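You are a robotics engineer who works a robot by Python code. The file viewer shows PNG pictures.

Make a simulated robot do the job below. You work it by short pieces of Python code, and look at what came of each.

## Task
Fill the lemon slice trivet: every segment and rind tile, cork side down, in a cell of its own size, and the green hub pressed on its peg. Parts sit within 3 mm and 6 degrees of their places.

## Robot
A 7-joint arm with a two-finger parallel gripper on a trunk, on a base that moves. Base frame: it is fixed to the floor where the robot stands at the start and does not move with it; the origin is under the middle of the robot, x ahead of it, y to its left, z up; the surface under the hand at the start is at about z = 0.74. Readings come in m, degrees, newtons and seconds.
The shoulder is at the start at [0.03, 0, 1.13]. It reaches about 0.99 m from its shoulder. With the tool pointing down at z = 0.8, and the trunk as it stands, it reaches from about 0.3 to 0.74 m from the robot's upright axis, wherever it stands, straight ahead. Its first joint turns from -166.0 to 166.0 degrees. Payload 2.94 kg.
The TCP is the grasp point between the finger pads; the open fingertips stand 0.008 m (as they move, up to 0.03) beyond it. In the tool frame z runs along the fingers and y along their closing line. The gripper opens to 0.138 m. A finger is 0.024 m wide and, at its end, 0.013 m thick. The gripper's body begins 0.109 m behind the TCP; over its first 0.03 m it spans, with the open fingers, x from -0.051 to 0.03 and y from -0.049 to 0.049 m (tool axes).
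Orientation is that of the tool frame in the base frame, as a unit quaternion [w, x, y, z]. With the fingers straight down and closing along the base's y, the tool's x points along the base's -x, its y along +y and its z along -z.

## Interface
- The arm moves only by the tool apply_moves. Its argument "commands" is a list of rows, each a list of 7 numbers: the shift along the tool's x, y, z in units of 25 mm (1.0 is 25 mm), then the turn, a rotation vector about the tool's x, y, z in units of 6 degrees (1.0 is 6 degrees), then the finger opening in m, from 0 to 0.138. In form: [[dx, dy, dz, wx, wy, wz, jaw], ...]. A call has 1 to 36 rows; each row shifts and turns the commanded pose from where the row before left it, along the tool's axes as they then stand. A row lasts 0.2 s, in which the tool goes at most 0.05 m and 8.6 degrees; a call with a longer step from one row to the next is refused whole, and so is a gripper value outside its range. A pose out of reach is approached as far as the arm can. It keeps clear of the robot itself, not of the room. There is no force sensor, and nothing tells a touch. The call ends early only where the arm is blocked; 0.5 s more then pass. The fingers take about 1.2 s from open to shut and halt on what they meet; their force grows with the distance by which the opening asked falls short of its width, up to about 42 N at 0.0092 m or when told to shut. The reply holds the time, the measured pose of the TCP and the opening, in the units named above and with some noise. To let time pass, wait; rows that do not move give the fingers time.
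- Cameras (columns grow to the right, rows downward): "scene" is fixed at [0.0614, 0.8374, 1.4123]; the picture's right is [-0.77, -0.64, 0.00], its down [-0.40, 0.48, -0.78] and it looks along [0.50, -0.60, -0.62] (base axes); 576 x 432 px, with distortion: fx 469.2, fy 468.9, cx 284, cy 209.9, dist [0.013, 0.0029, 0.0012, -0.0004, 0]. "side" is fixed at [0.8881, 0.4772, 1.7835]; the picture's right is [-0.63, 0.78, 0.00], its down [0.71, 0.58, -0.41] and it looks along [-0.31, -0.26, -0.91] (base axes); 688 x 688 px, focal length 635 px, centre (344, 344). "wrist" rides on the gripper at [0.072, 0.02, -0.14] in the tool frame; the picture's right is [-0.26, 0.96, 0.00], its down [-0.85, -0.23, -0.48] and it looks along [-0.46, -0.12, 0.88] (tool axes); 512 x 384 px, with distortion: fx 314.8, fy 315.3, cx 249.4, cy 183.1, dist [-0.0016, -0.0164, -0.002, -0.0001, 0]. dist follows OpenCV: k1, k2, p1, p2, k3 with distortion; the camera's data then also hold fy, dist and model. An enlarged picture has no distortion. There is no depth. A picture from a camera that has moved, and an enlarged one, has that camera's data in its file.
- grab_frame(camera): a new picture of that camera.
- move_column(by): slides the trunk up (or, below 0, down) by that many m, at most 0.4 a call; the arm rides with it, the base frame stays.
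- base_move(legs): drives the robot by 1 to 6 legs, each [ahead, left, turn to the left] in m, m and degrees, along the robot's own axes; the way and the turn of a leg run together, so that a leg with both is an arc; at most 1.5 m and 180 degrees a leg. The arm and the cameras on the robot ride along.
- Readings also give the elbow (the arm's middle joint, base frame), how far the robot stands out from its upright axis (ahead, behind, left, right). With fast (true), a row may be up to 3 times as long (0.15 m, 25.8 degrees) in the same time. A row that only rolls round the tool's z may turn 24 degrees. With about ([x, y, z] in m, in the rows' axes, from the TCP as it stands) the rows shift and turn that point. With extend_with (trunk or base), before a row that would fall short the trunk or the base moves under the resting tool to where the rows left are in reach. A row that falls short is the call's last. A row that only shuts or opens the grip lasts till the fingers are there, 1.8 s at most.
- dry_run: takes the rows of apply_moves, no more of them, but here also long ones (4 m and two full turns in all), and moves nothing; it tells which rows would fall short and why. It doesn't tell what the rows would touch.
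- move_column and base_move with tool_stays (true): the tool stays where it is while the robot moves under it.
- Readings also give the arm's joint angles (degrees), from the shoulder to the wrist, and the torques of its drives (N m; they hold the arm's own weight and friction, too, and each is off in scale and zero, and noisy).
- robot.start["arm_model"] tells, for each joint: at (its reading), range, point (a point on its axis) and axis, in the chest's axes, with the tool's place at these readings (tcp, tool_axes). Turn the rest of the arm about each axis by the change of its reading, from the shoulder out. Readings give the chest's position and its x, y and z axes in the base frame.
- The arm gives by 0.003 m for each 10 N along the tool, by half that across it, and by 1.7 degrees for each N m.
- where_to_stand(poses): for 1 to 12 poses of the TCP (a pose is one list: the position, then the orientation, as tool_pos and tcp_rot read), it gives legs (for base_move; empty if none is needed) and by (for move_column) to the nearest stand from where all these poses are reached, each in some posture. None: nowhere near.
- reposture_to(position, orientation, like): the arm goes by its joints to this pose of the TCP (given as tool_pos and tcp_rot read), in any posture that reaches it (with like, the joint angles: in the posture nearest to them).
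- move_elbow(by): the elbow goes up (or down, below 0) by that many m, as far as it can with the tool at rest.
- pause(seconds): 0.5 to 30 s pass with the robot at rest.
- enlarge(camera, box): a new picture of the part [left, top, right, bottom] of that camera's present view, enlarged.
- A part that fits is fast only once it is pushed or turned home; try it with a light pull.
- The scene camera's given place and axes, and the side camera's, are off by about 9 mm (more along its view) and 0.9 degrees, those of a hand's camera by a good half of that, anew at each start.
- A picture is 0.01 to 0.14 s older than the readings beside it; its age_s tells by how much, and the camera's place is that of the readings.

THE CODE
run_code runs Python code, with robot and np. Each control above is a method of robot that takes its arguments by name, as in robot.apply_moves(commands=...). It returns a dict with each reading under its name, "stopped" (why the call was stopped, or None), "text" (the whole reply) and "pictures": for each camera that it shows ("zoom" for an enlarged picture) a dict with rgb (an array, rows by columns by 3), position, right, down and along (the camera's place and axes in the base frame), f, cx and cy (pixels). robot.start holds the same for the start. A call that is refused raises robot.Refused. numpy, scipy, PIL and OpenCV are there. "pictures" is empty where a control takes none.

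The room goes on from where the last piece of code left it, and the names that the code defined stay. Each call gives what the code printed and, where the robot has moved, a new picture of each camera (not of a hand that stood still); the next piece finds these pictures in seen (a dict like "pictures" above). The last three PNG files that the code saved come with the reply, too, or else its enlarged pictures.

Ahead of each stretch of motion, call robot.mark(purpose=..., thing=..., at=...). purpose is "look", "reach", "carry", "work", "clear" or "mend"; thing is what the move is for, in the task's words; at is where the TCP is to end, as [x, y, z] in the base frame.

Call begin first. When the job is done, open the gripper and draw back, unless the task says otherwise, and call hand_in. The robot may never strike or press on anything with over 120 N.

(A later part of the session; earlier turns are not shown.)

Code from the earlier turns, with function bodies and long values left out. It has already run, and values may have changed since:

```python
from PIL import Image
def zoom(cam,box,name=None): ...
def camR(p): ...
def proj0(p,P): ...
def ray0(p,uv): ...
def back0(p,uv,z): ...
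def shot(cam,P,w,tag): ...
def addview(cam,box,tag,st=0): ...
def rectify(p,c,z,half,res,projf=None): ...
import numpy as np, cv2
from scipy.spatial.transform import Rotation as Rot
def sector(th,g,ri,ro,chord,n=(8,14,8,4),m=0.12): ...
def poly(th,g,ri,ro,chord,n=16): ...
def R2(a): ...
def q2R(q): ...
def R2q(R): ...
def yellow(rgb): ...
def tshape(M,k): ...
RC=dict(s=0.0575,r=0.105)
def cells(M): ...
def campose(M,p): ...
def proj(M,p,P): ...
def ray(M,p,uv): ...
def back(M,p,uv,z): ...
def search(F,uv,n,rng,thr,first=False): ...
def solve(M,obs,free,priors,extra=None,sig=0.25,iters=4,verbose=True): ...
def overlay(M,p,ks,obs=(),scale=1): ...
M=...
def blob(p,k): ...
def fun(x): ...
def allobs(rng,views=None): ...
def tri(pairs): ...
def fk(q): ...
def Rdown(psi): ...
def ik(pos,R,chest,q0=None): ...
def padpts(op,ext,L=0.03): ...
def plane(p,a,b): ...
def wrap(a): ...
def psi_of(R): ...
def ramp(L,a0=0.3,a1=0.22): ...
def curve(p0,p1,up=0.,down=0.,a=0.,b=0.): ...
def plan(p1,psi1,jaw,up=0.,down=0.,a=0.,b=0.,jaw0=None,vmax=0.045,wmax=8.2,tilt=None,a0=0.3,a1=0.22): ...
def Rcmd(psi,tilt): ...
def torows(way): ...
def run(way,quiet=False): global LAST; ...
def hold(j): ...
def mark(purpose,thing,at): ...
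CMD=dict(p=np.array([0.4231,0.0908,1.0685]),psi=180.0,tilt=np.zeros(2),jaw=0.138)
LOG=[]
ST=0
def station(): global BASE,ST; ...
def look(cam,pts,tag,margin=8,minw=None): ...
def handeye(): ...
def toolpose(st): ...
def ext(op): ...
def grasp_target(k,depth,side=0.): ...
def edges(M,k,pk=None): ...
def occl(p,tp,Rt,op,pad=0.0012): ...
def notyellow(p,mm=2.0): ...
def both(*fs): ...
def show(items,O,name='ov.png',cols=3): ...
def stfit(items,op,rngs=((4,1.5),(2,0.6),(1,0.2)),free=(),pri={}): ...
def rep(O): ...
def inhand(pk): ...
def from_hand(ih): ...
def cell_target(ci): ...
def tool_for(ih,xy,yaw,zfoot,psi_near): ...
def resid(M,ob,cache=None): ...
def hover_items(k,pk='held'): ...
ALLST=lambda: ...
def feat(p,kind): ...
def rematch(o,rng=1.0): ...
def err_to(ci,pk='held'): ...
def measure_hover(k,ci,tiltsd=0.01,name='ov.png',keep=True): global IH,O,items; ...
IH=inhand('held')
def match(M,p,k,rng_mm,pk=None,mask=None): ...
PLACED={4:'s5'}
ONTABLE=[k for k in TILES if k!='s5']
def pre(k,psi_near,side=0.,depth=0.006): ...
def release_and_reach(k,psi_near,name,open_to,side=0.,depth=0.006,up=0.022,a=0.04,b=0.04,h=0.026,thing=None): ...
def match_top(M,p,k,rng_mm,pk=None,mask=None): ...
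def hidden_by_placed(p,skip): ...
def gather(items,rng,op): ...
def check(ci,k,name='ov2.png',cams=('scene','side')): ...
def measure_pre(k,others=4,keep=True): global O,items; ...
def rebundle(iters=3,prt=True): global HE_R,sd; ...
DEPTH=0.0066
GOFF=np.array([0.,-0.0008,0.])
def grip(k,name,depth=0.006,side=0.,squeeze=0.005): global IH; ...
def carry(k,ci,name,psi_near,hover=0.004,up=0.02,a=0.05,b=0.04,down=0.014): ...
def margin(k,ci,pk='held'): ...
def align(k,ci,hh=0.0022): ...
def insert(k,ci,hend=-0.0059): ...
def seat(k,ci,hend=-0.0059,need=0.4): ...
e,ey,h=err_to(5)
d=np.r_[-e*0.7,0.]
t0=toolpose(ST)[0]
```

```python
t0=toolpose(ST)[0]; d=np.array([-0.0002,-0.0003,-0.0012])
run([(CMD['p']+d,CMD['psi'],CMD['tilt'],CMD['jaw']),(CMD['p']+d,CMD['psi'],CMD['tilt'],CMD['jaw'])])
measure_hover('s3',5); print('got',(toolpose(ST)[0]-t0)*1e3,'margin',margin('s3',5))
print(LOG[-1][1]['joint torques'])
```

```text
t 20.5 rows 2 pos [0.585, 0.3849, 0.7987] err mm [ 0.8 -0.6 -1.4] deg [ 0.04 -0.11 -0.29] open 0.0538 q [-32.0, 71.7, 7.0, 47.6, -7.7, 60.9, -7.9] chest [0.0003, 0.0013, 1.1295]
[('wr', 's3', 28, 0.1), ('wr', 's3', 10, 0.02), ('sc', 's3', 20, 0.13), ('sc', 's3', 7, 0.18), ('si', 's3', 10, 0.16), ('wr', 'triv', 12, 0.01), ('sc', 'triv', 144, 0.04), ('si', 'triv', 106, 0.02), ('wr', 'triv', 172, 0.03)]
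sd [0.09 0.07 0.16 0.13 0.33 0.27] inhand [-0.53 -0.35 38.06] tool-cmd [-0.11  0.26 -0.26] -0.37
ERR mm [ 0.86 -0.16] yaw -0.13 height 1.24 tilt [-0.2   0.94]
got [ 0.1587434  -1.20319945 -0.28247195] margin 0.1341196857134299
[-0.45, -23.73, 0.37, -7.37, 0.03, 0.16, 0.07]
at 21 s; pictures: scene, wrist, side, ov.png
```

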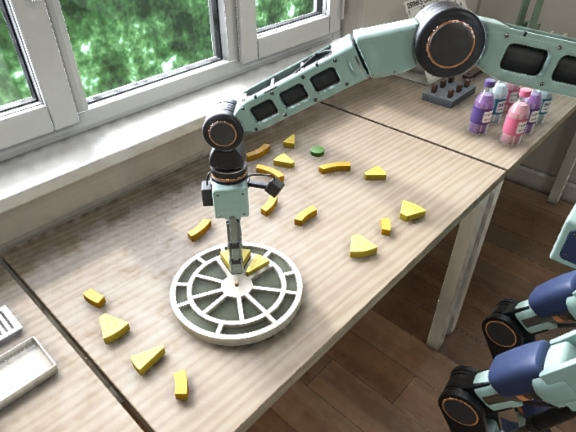

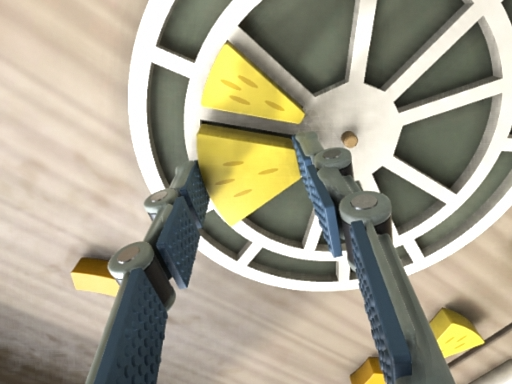

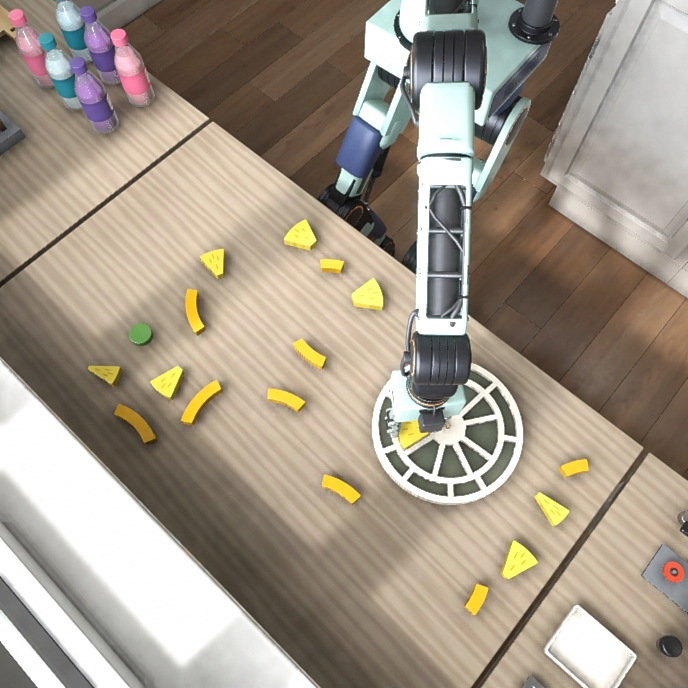

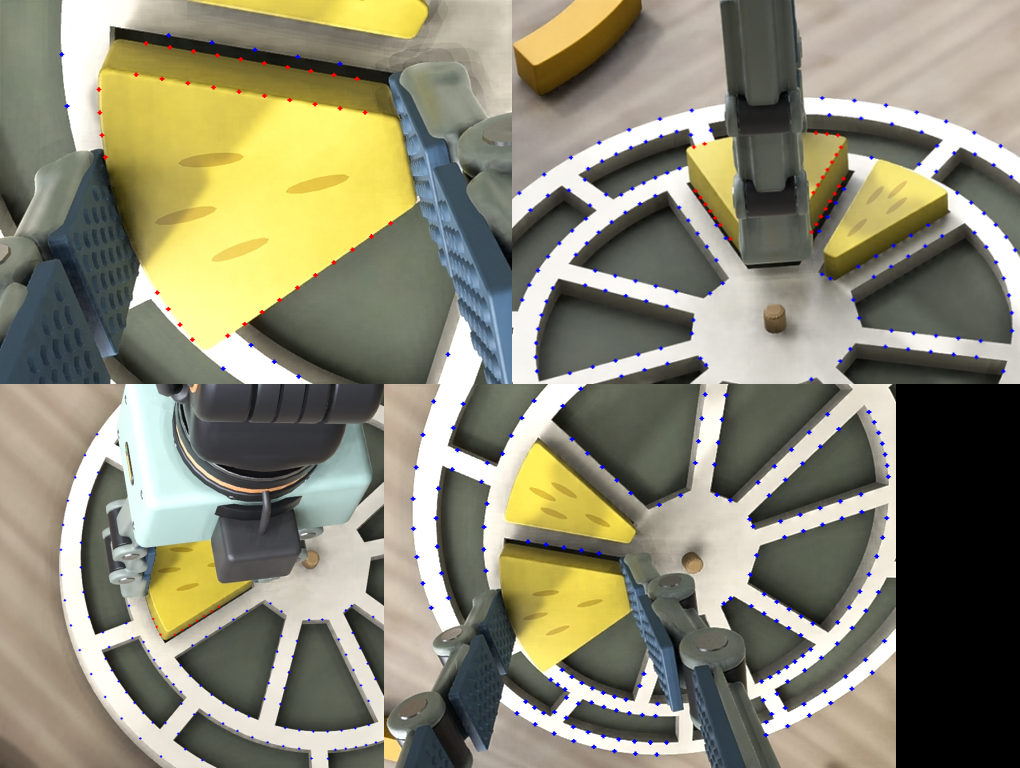

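```python
t0=toolpose(ST)[0]; p=CMD['p'].copy(); j=CMD['jaw']
run([(p+[-0.0006,0.0001,-0.0008],CMD['psi'],CMD['tilt'],j),(p+[-0.0006,0.0001,-0.003],CMD['psi'],CMD['tilt'],j)])
measure_hover('s3',5); print('got',(toolpose(ST)[0]-t0)*1e3,'margin',margin('s3',5))
print(LOG[-1][1]['joint torques'])
if err_to(5)[2]<-0.0005: insert('s3',5)
```

```text
t 21.2 rows 2 pos [0.5844, 0.3868, 0.796] err mm [ 0.8  1.2 -1.1] deg [ 0.04 -0.11 -0.29] open 0.0538 q [-32.0, 72.0, 7.0, 47.5, -7.7, 60.7, -7.9] chest [0.0002, 0.0013, 1.1295]
[('wr', 's3', 17, 0.01), ('wr', 's3', 10, 0.04), ('sc', 's3', 5, 0.04), ('sc', 's3', 7, 0.09), ('wr', 'triv', 16, 0.02), ('sc', 'triv', 150, 0.04), ('si', 'triv', 107, 0.02), ('wr', 'triv', 173, 0.03)]
sd [0.17 0.09 0.21 0.2  0.37 0.31] inhand [-0.61 -0.44 38.16] tool-cmd [ 0.34  0.39 -0.17] -0.35
ERR mm [0.86 0.05] yaw 0.08 height -1.77 tilt [-0.22  0.78]
got [-0.14793725  0.23051696 -2.91352966] margin 0.297808315250239
[-0.38, -23.72, -0.03, -6.74, -0.01, 0.01, 0.06]
t 22.0 rows 3 pos [0.5837, 0.3849, 0.7918] err mm [ 0.7 -0.7 -1.2] deg [ 0.04 -0.11 -0.23] open 0.0538 q [-32.1, 72.1, 7.0, 47.9, -7.7, 60.2, -7.8] chest [0.0003, 0.0013, 1.1295]
[('wr', 's3', 17, 0.02), ('wr', 's3', 10, 0.05), ('sc', 's3', 5, 0.06), ('sc', 's3', 7, 0.07), ('wr', 'triv', 16, 0.01), ('sc', 'triv', 150, 0.04), ('si', 'triv', 107, 0.02), ('wr', 'triv', 177, 0.04)]
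sd [0.17 0.08 0.21 0.2  0.37 0.31] inhand [-0.62 -0.49 38.13] tool-cmd [-0.65  0.84  0.36] -0.28
ERR mm [-0.81  0.41] yaw 0.04 height -5.33 tilt [-0.32  0.67]
slip in hand [-0.01 -0.04 -0.03]
at 22 s; pictures: scene, wrist, side, ov.png
```

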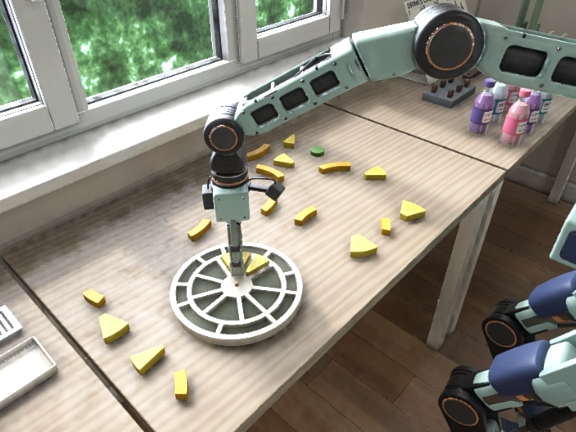

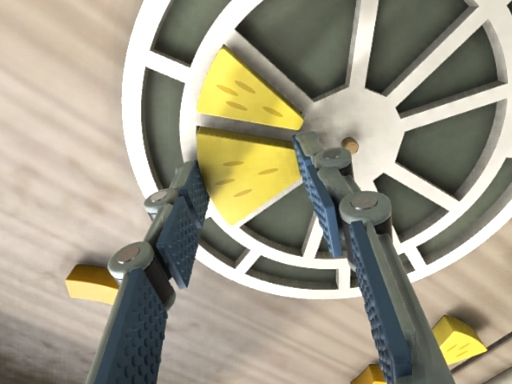

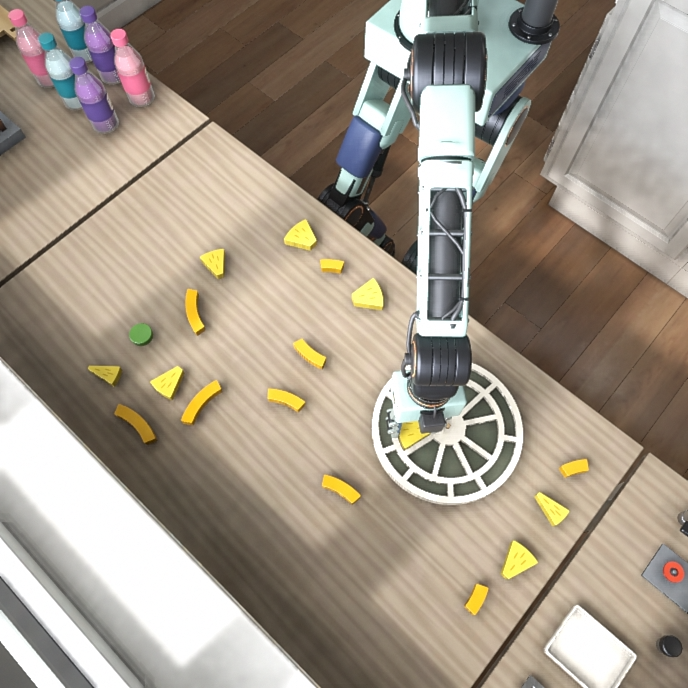

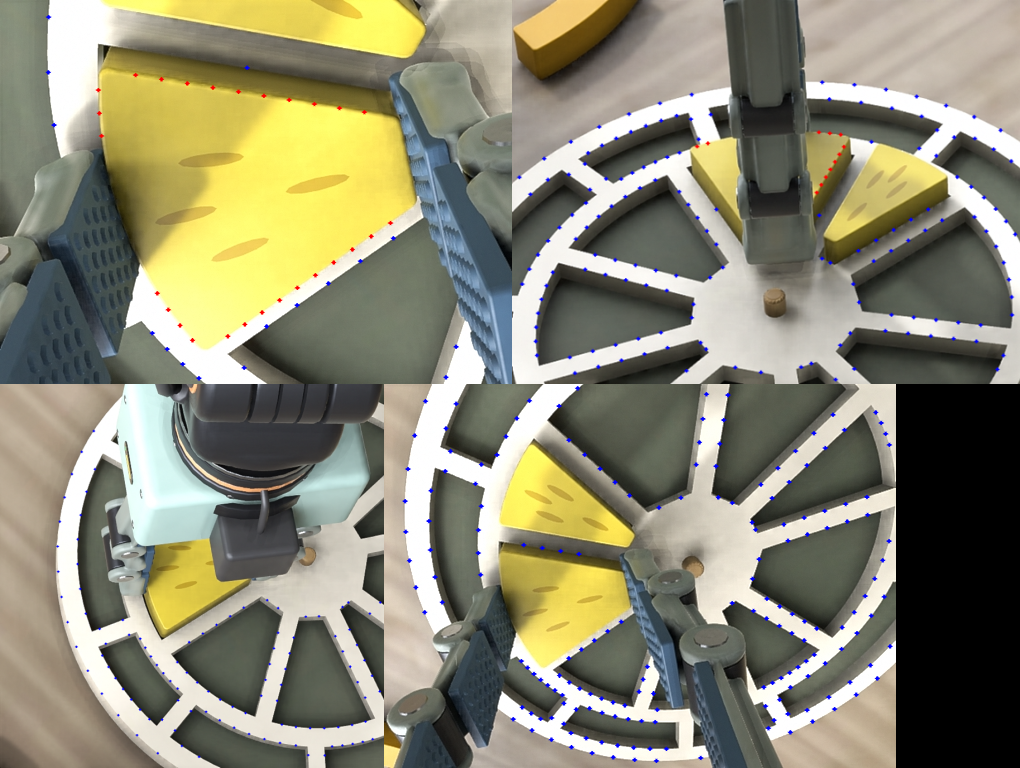

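```python
PLACED[5]='s3'
release_and_reach('s1',178,'wide segment',0.062,thing='wide segment')
measure_pre('s1'); d=check(5,'s3')
```

```text
t 26.1 rows 15 pos [0.4042, -0.007, 0.8057] err mm [-0.   1.5 -0.4] deg [ 0.12  0.11 -0.01] open 0.0686 q [-0.8, 35.8, -2.4, 127.1, 5.1, 17.3, -3.3] chest [-0.0006, -0.0001, 1.1293]
[('wr', 's1', 31, 0.06), ('wr', 'r2', 17, 0.03)] st [ 0.3  0.2 -1.5  0.2 -1.4  0.2] tool-cmd [-0.54 -0.6   0.29] -0.2
SEAT s3 cell 5 xy [-0.98  0.07] yaw -0.32 dz 0.29 tilt [0.2 0.8] [('sc', 's3', 14, 0.05), ('sc', 's3', 13, 0.04), ('si', 's3', 13, 0.03)]
at 26 s; pictures: scene, wrist, side, ov.png, ov2.png
```

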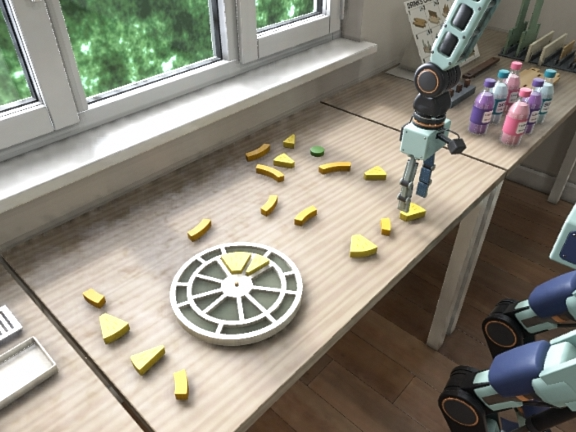

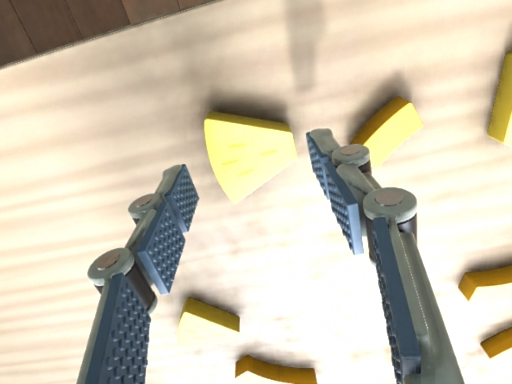

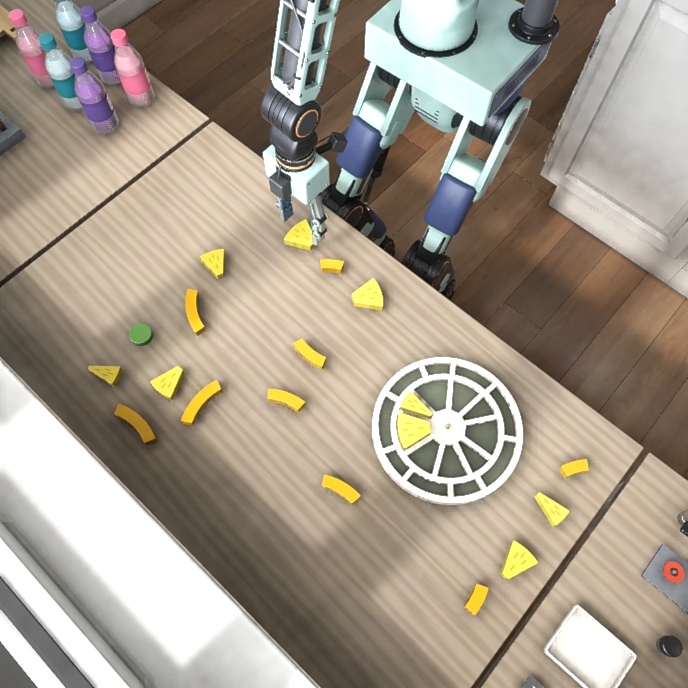

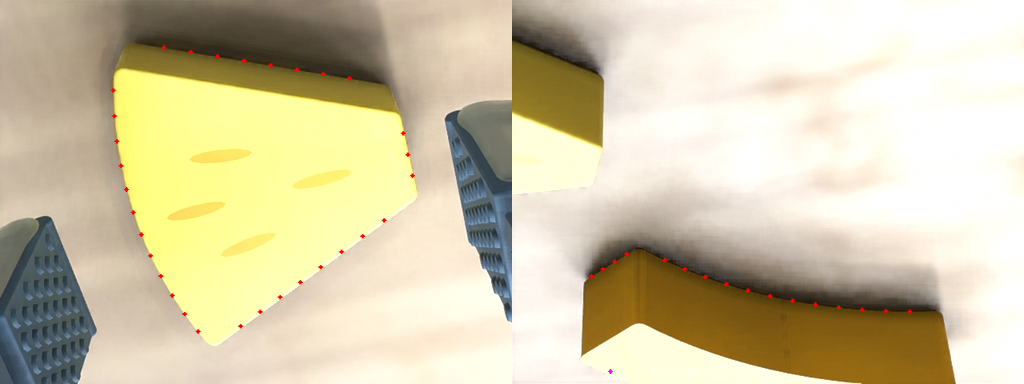

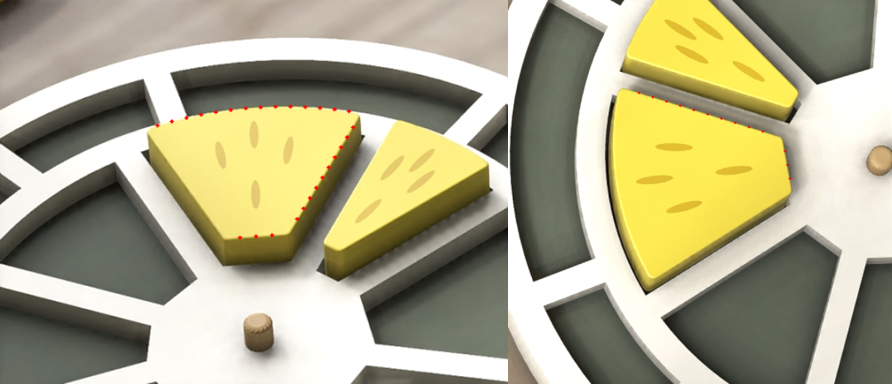

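```python
OFFS=[np.array([-0.0005,0.0004,-0.0005])]
def carry(k,ci,name,psi_near,hover=0.0038,up=0.02,a=0.05,b=0.04,down=0.014):
    xy,a_=cell_target(ci); tgt,psi=tool_for(IH,xy,a_,M['tc'][2]+hover,psi_near)
    way=plan(tgt-np.mean(OFFS[-6:],0),psi,CMD['jaw'],up=up,down=down,a=a,b=b,a1=0.16); way.append(way[-1])
    dr=robot.dry_run(commands=torows(way))['text']
    if dr!='every row is in reach': print(dr); raise RuntimeError(dr)
    mark('carry',name,tgt-[0,0,hover+DEPTH]); run(way)
    measure_hover(k,ci); OFFS.append(toolpose(ST)[0]-CMD['p']); print('margin',round(margin(k,ci),2))
grip('s1','wide segment'); carry('s1',3,'wide segment',146)
```

```text
t 27.9 rows 5 pos [0.4034, -0.0067, 0.7794] err mm [-1.4  0.4 -0.4] deg [ 0.23 -0.    0.02] open 0.0542 q [-0.6, 40.0, -1.8, 126.2, 5.2, 13.8, -3.5] chest [-0.0006, -0.0001, 1.1293]
t 31.2 rows 16 pos [0.5113, 0.3776, 0.8034] err mm [ 0.4 -1.   0.5] deg [ 0.08 -0.14 -0.22] open 0.0542 q [-46.1, 60.3, -13.5, 72.2, 15.6, 49.2, 63.2] chest [-0.0005, -0.0, 1.1293]
[('wr', 's1', 26, 0.12), ('wr', 's1', 10, 0.09), ('sc', 's1', 20, 0.03), ('sc', 's1', 10, 0.33), ('si', 's1', 8, 0.08), ('si', 's1', 4, 0.17), ('wr', 'triv', 16, 0.01), ('sc', 'triv', 112, 0.05), ('si', 'triv', 95, 0.02), ('wr', 'triv', 193, 0.03)]
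sd [0.07 0.1  0.16 0.11 0.24 0.28] inhand [-0.17 -0.78 38.04] tool-cmd [ 0.02 -1.62  0.83] -0.19
ERR mm [ 0.58 -2.31] yaw -0.7 height 5.14 tilt [0.51 0.54]
margin -1.35
at 31 s; pictures: scene, wrist, side, ov.png
```

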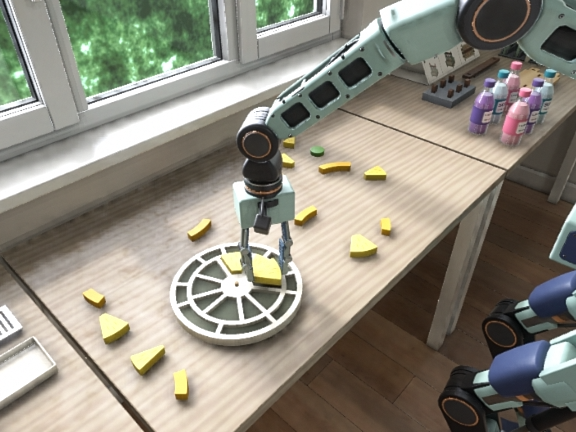

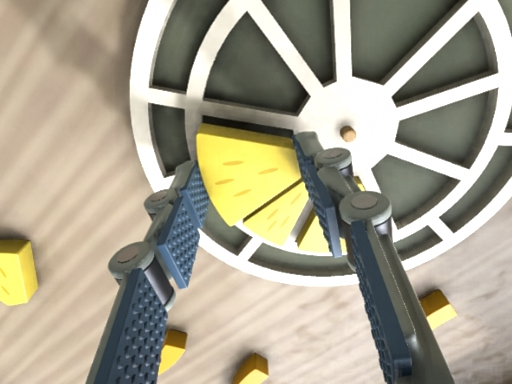

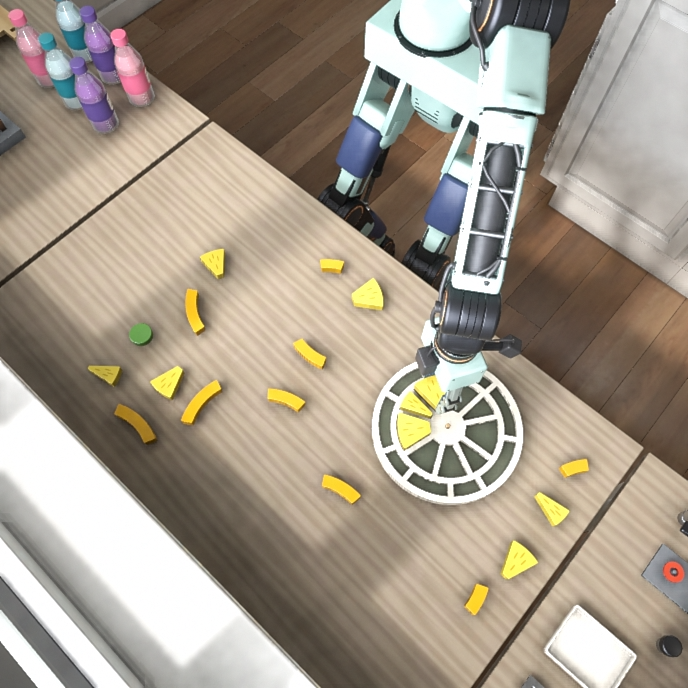

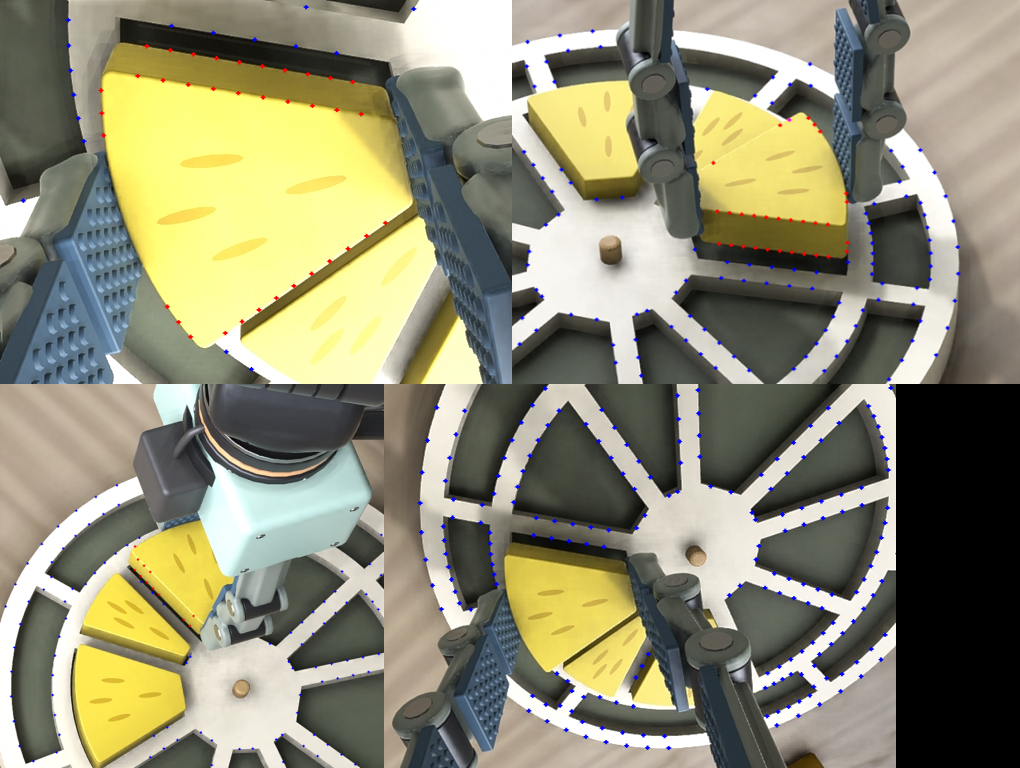

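```python
def align(k,ci,hh=0.0022,gain=0.9):
    e,ey,h=err_to(ci); j=CMD['jaw']; dz=min(0,hh-h); t0=toolpose(ST)[0]; d=np.r_[-e*gain,dz]
    w=(CMD['p']+d,CMD['psi']-ey,CMD['tilt'],j)
    run([(CMD['p']+d*[0.7,0.7,0.4],CMD['psi']-ey*0.7,CMD['tilt'],j),w,w])
    measure_hover(k,ci); OFFS.append(toolpose(ST)[0]-CMD['p']); print('asked',(d*1e3).round(2),'got',((toolpose(ST)[0]-t0)*1e3).round(2),'margin',round(margin(k,ci),2))
def insert(k,ci,hend=-0.0062):
    e,ey,h=err_to(ci); j=CMD['jaw']; p=CMD['p'].copy(); dz=hend-h; ps=CMD['psi']-ey*0.5
    fr=(0.2,0.55,0.85,1.0) if dz<-0.006 else (0.3,0.75,1.0)
    run([(p+np.r_[-e*0.5,dz*f],ps,CMD['tilt'],j) for f in fr])
    ih0=IH[0].copy(); measure_hover(k,ci); print('slip in hand',((IH[0]-ih0)*1e3).round(2))
def seat(k,ci,hend=-0.0062):
    m=margin(k,ci)
    if m<0.45: align(k,ci); m=margin(k,ci)
    if m<0.15: print('NOT INSERTED'); return False
    insert(k,ci,hend); return True
seat('s1',3)
```

```text
t 32.1 rows 3 pos [0.51, 0.3802, 0.7999] err mm [-0.4 -0.5 -0.1] deg [ 0.11 -0.03  0.27] open 0.0542 q [-46.1, 60.8, -13.3, 71.7, 15.3, 49.1, 62.5] chest [-0.0006, -0.0001, 1.1293]
[('wr', 's1', 27, 0.11), ('wr', 's1', 10, 0.04), ('sc', 's1', 27, 0.1), ('sc', 's1', 10, 0.19), ('si', 's1', 10, 0.08), ('si', 's1', 5, 0.12), ('wr', 'triv', 17, 0.03), ('sc', 'triv', 112, 0.05), ('si', 'triv', 96, 0.02), ('wr', 'triv', 190, 0.04)]
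sd [0.06 0.09 0.15 0.09 0.24 0.25] inhand [-0.14 -0.58 37.84] tool-cmd [-0.27 -1.73  0.01] 0.05
ERR mm [-0.17 -0.2 ] yaw 0.4 height 1.59 tilt [0.59 0.52]
asked [-0.52  2.08 -2.94] got [-0.81  1.97 -3.75] margin 0.64
t 33.1 rows 4 pos [0.5126, 0.3813, 0.7914] err mm [ 2.1  0.5 -0.8] deg [ 0.    0.   -0.11] open 0.0542 q [-46.0, 61.9, -13.2, 71.1, 15.5, 48.7, 63.0] chest [-0.0005, -0.0, 1.1293]
[('wr', 's1', 16, 0.15), ('wr', 's1', 10, 0.02), ('sc', 's1', 15, 0.06), ('sc', 's1', 10, 0.02), ('si', 's1', 3, 0.04), ('wr', 'triv', 15, 0.03), ('sc', 'triv', 116, 0.05), ('si', 'triv', 97, 0.02), ('wr', 'triv', 183, 0.03)]
sd [0.11 0.13 0.18 0.15 0.25 0.3 ] inhand [ 0.07 -0.62 37.55] tool-cmd [ 0.61 -1.14 -0.43] -0.16
ERR mm [0.58 0.55] yaw -0.12 height -6.35 tilt [0.45 0.84]
slip in hand [ 0.21 -0.03 -0.3 ]
at 33 s; pictures: scene, wrist, side, ov.png
```

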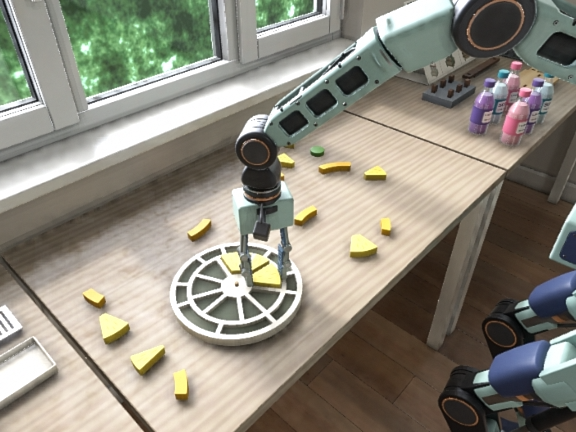

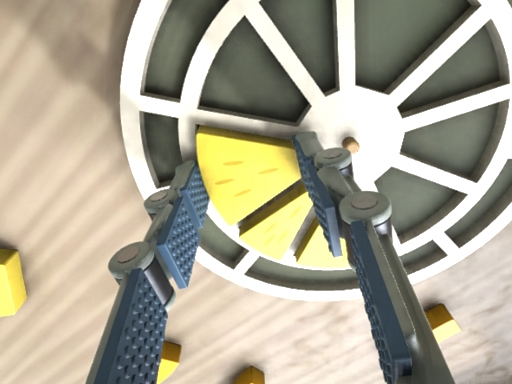

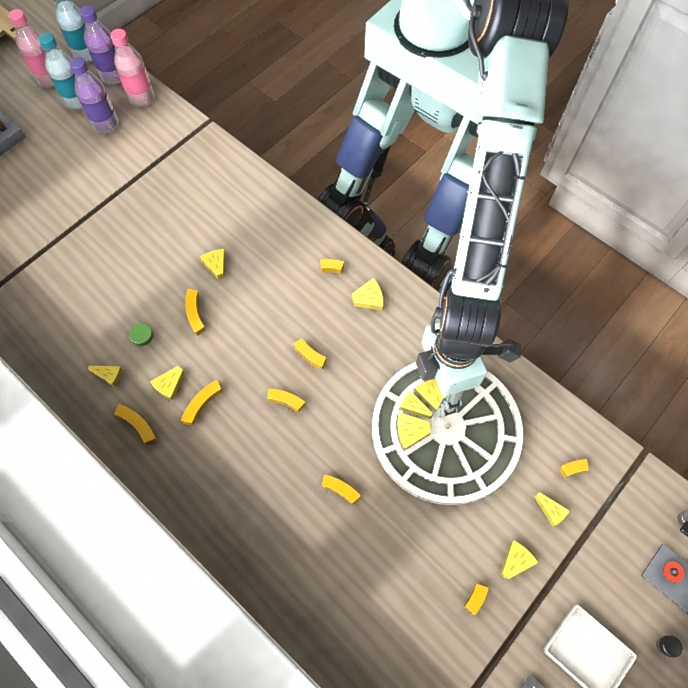

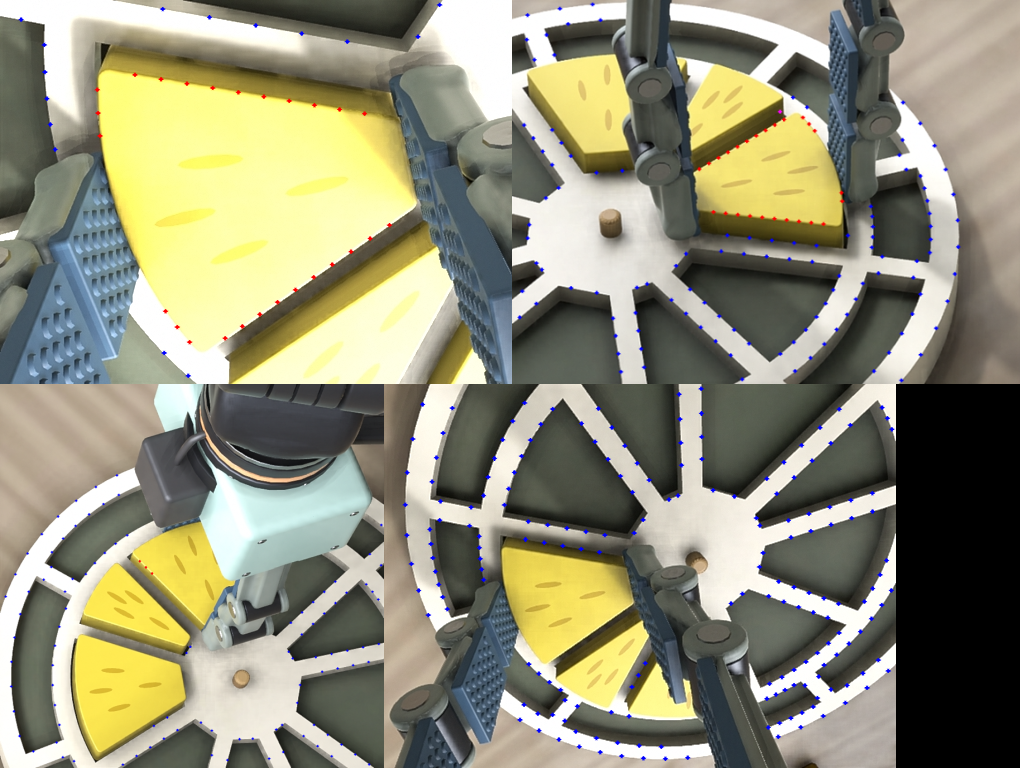

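```python
PLACED[3]='s1'
release_and_reach('r1',124,'short rind tile',0.062,depth=0.0045,thing='wide segment')
measure_pre('r1'); d=check(3,'s1')
tp,Rt=toolpose(ST); op=LAST['opening']
PP=padpts(op,ext(op))@Rt.T+tp+Rt@GOFF; F2={}; row=[]
for cam,mw in (('wrist',120),('scene',48),('side',48)):
    p=look(cam,PP,'finger',minw=mw); F2[cam]=p; im=p['rgb'].copy()
    for u in proj(M,p,PP): cv2.circle(im,tuple(u.astype(int)),2,(255,0,0),-1)
    print(cam,proj(M,p,PP).round(0).tolist()); row.append(np.pad(im,((0,688-im.shape[0]),(0,0),(0,0))))
Image.fromarray(np.hstack(row)).save('f1.png'); print(ext(op))
```

```text
t 36.6 rows 12 pos [0.417, 0.0737, 0.8115] err mm [-1.8 -1.   1.8] deg [-0.05 -0.1  -0.02] open 0.0343 q [-23.1, 37.1, -13.9, 123.3, 22.5, 21.9, 47.0] chest [-0.0006, -0.0001, 1.1293]
[('wr', 'r1', 30, 0.05), ('wr', 's2', 28, 0.04), ('wr', 'r2', 20, 0.24)] st [ 0.3 -1.1  1.8  1.1 -4.1  0.5] tool-cmd [-1.88 -2.74  2.61] -0.02
SEAT s1 cell 3 xy [0.74 0.44] yaw 0.0 dz 0.18 tilt [0.4 0.5] [('sc', 's1', 22, 0.03), ('sc', 's1', 10, 0.05), ('si', 's1', 24, 0.04), ('si', 's1', 10, 0.06)]
wrist [[162.0, 300.0], [110.0, 150.0], [400.0, 244.0], [361.0, 86.0]]
scene [[381.0, 183.0], [392.0, 263.0], [195.0, 172.0], [202.0, 251.0]]
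side [[266.0, 226.0], [451.0, 240.0], [240.0, 453.0], [427.0, 468.0]]
0.02942050844770408
at 37 s; pictures: scene, wrist, side, ov.png, ov2.png, f1.png
```

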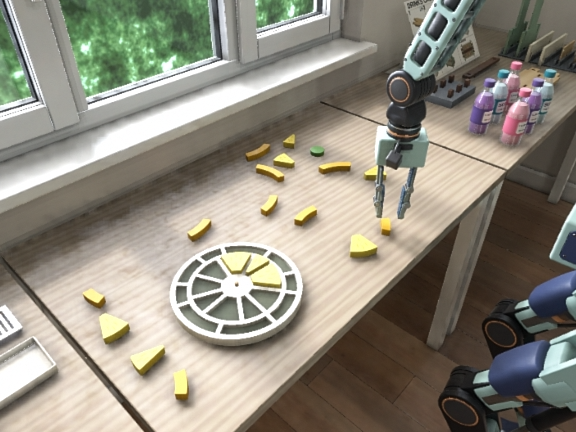

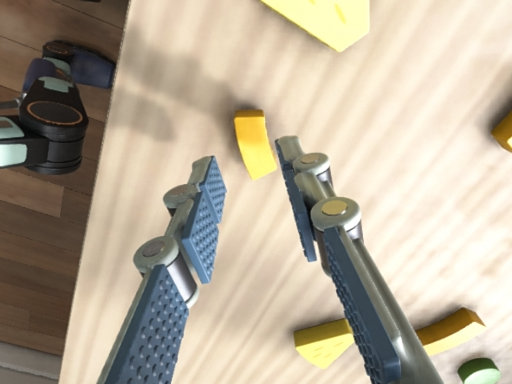

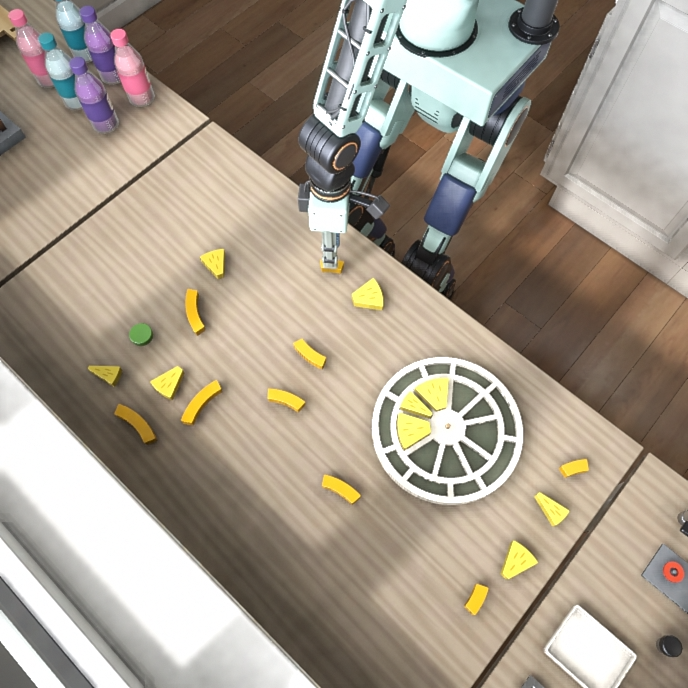

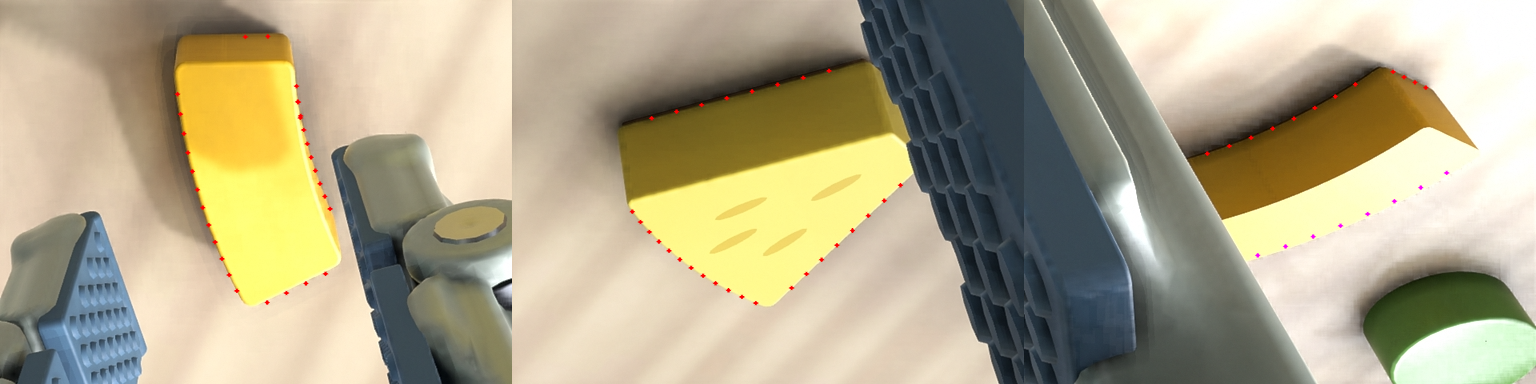

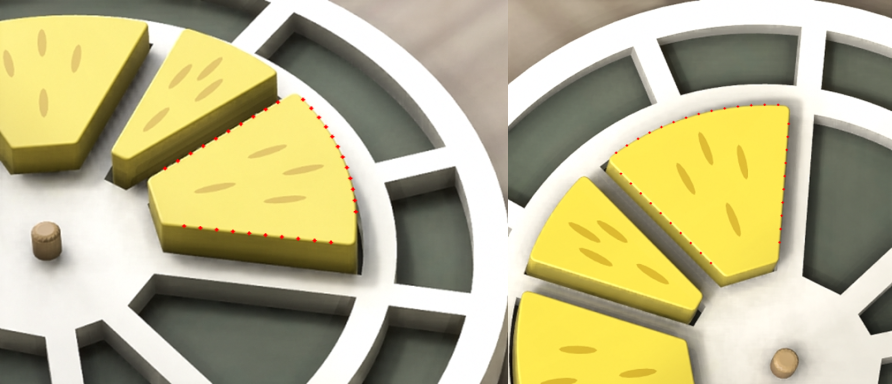

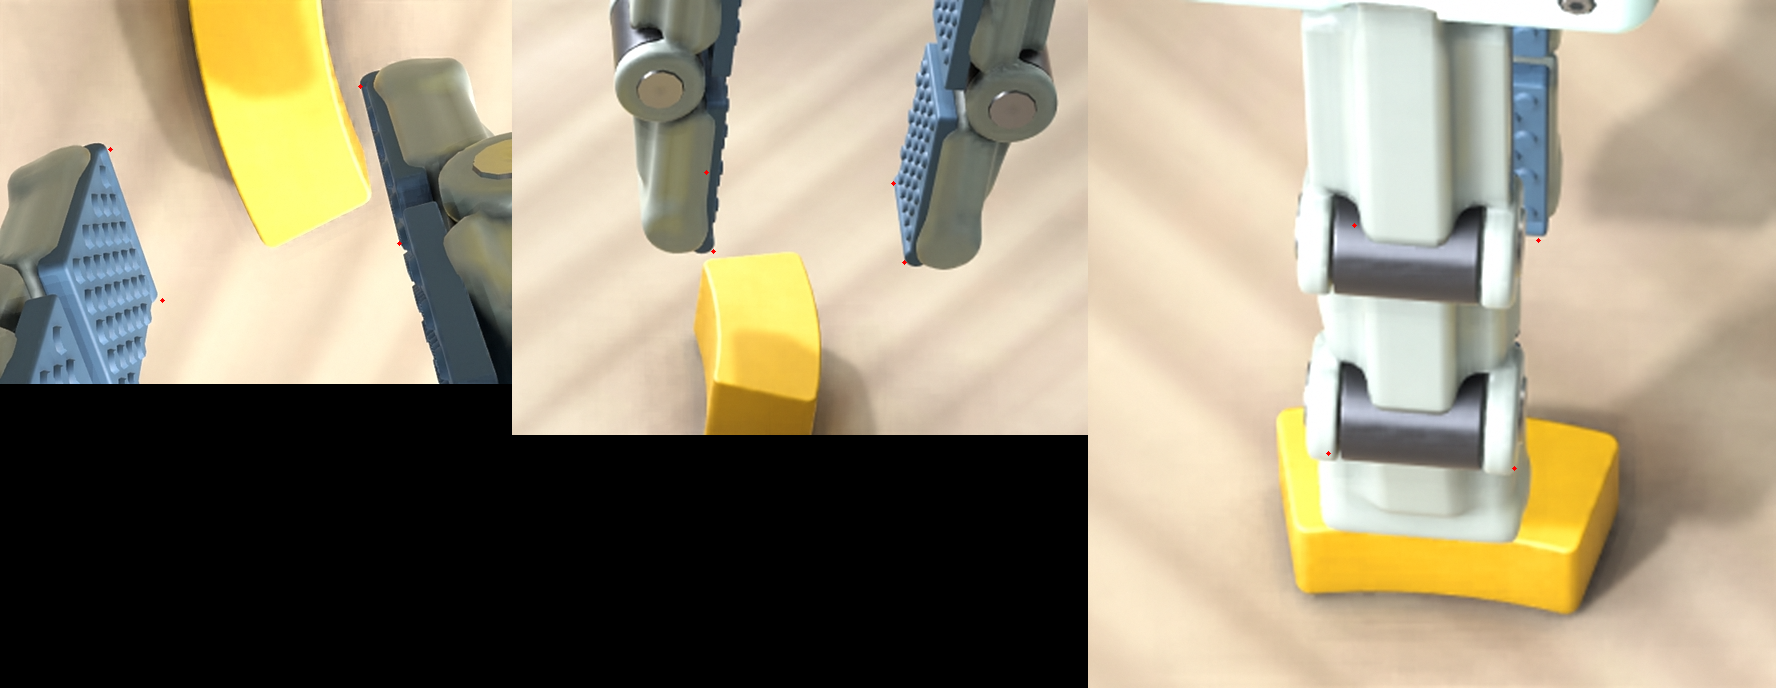

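```python
rebundle(); HE_T=handeye()[0]; print(HE_T,(M['st%d'%ST]*1e3).round(1))
tp,Rt=toolpose(ST); print('tool-cmd',(tp-CMD['p'])*1e3)
for pr in ([(F2['wrist'],(104,146)),(F2['scene'],(393,264))],[(F2['wrist'],(158,298)),(F2['scene'],(383,184))],[(F2['wrist'],(363,77)),(F2['scene'],(201,252))]):
    X,e=tri(pr); print(((X-tp)@Rt*1e3).round(1),e)
def descend(k,name,depth,side=0.,gz=1.0):
    tp,Rt=toolpose(ST); gt,wd,psi_t=pre(k,CMD['psi'],side,depth)
    if k=='hub': psi_t=psi_of(Rt)
    gt=gt-Rt@GOFF; o=tp-CMD['p']; o[2]*=gz
    mark('reach',name,gt)
    run(plan(gt-o,CMD['psi']+wrap(psi_t-psi_of(Rt)),CMD['jaw'],vmax=0.02,a0=0.5,a1=0.3))
    measure_pre(k); return grip_state(k)
def grip_state(k):
    tp,Rt=toolpose(ST); gt,wd=grasp_target(k,0.); o=(gt-tp)@Rt-GOFF
    print('grip depth mm',round((gt[2]-tp[2])*1e3,2),'tile in hand xy',(o[:2]*1e3).round(2)); return gt[2]-tp[2]
descend('r1','short rind tile',0.0045,gz=0.6)
```

```text
n 7495 median|r| 0.033 mm, 90% 0.132
c_wrist [-3.04 -3.64 -2.36 -0.5  -3.88  2.53] [0.33 0.5  0.75 0.23 1.19 2.17]
zt [742.27] [2.47]
H [16.34] [0.09]
tc [544.43 428.18 760.88] [0.23 0.23 2.47]
[ 0.0725125   0.01993363 -0.13960941] [ 0.2 -1.6  1.6  0.3 -0.5  0.5]
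tool-cmd [-2.23832452  0.4371986   2.05882036]
[ 11.4 -16.8  28.1] [0.23, 0.23]
[-12.7 -16.8  28.1] [0.09, 0.09]
[12.  18.2 27.6] [0.09, 0.09]
t 37.6 rows 4 pos [0.422, 0.0771, 0.7837] err mm [-1.4 -0.3  0.9] deg [-0.1   0.05  0.06] open 0.0343 q [-21.5, 41.6, -11.7, 121.5, 23.9, 19.1, 46.1] chest [-0.0006, -0.0001, 1.1293]
[('wr', 'r1', 32, 0.05), ('wr', 's2', 16, 0.03), ('wr', 'r2', 18, 0.4)] st [ 0.5 -0.2  0.3 -0.2  0.7 -0.5] tool-cmd [-1.62  0.36  0.77] 0.13
grip depth mm 4.97 tile in hand xy [ 0.4  -0.48]
at 38 s; pictures: scene, wrist, side, ov.png
```

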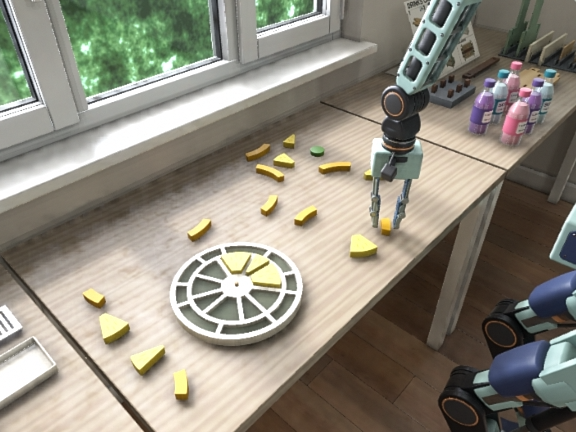

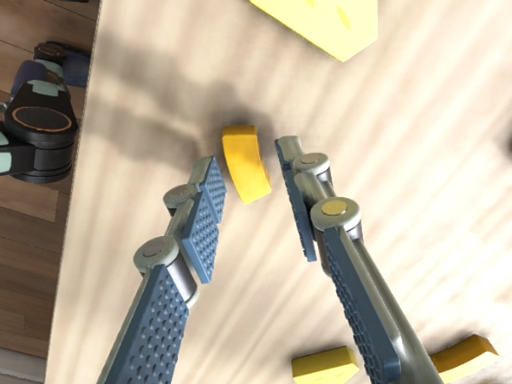

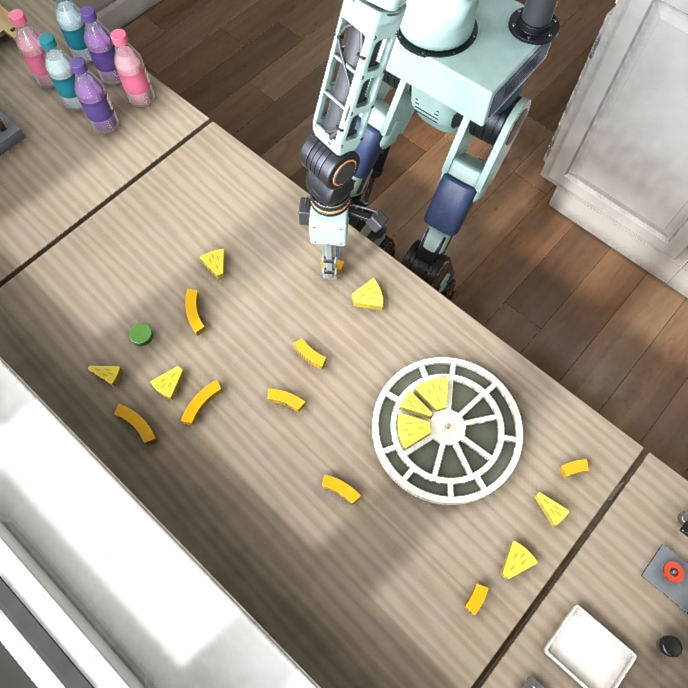

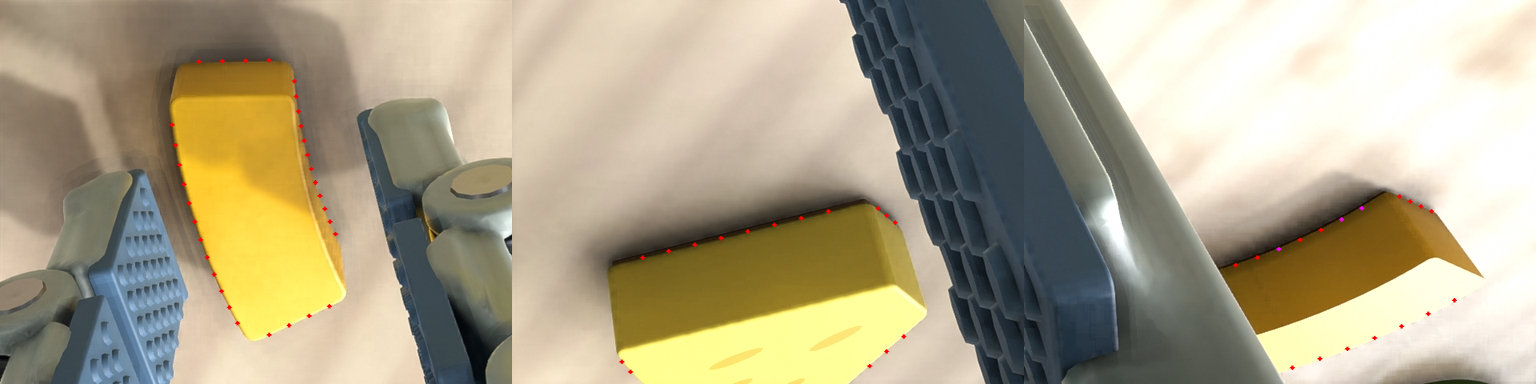

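```python
F2ST=F2['wrist']['st']
def set_goff():
    global GOFF
    tp,Rt=toolpose(F2ST)
    X=np.array([(tri(pr)[0]-tp)@Rt for pr in ([(F2['wrist'],(104,146)),(F2['scene'],(393,264))],[(F2['wrist'],(158,298)),(F2['scene'],(383,184))],[(F2['wrist'],(363,77)),(F2['scene'],(201,252))])])
    GOFF=np.array([(X[0,0]+X[1,0])/2*0.7,(X[0,1]+X[2,1])/2,X[:,2].mean()+0.0003-ext(0.0343)]); print('GOFF',(GOFF*1e3).round(2))
set_goff()
def grip_state(k):
    tp,Rt=toolpose(ST); gt,wd=grasp_target(k,0.); o=(gt-tp)@Rt-GOFF
    print('grip depth mm',round(-o[2]*1e3,2),'tile in hand xy',(o[:2]*1e3).round(2)); return -o[2]
def close(k,dz=0.,squeeze=0.005):
    global IH
    tp,Rt=toolpose(ST); gt,wd=grasp_target(k,0.); o=(gt-tp)@Rt-GOFF
    r=run([(CMD['p']+[0,0,dz],CMD['psi'],CMD['tilt'],round(wd-squeeze,4))] if dz==0 else [(CMD['p']+[0,0,dz],CMD['psi'],CMD['tilt'],CMD['jaw']),(CMD['p']+[0,0,dz],CMD['psi'],CMD['tilt'],round(wd-squeeze,4))])
    assert abs(r['opening']-wd)<0.003,('opening',r['opening'],wd)
    ih=Rt.T@(np.r_[M[k][:2],M['zt'][0]]-tp)-[0,o[1],-dz]
    Q=Rt.T@Rot.from_rotvec([0,0,M[k][2]]).as_matrix()
    if k!='hub': s=np.sign(Q[1,0]); Q=np.array([[0,s,0],[s,0,0],[0,0,-1.]])
    IH=(ih,Q); ONTABLE.remove(k)
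grip_state('r1')
OFFS=[np.array([-0.0008,0.0002,0.0003])]
close('r1',dz=-0.0006); carry('r1',12,'short rind tile',134)
```

```text
GOFF [-0.45  0.72 -1.16]
grip depth mm 3.8 tile in hand xy [ 0.85 -2.  ]
t 38.6 rows 2 pos [0.4239, 0.0775, 0.7829] err mm [0.5 0.1 0.7] deg [-0.05 -0.1   0.06] open 0.02 q [-21.3, 41.8, -11.6, 121.3, 23.9, 19.0, 46.0] chest [-0.0006, -0.0001, 1.1293]
t 41.5 rows 14 pos [0.4683, 0.3556, 0.8032] err mm [-0.9  1.2 -1.9] deg [ 0.11 -0.04 -0.22] open 0.02 q [-50.3, 54.6, -16.8, 85.8, 20.4, 42.6, 71.5] chest [0.0007, 0.0002, 1.1292]
[('wr', 'r1', 17, 0.03), ('wr', 'r1', 4, 0.19), ('sc', 'r1', 17, 0.05), ('sc', 'r1', 4, 0.37), ('si', 'r1', 5, 0.03), ('wr', 'triv', 4, 0.04), ('sc', 'triv', 77, 0.04), ('si', 'triv', 101, 0.02), ('wr', 'triv', 138, 0.05)]
sd [0.08 0.1  0.19 0.14 0.31 0.34] inhand [ 1.57  1.87 40.62] tool-cmd [-0.83  1.38 -0.62] -0.15
ERR mm [-0.81  1.98] yaw -1.43 height 2.97 tilt [ 0.54 -0.04]
margin -1.39
at 42 s; pictures: scene, wrist, side, ov.png
```

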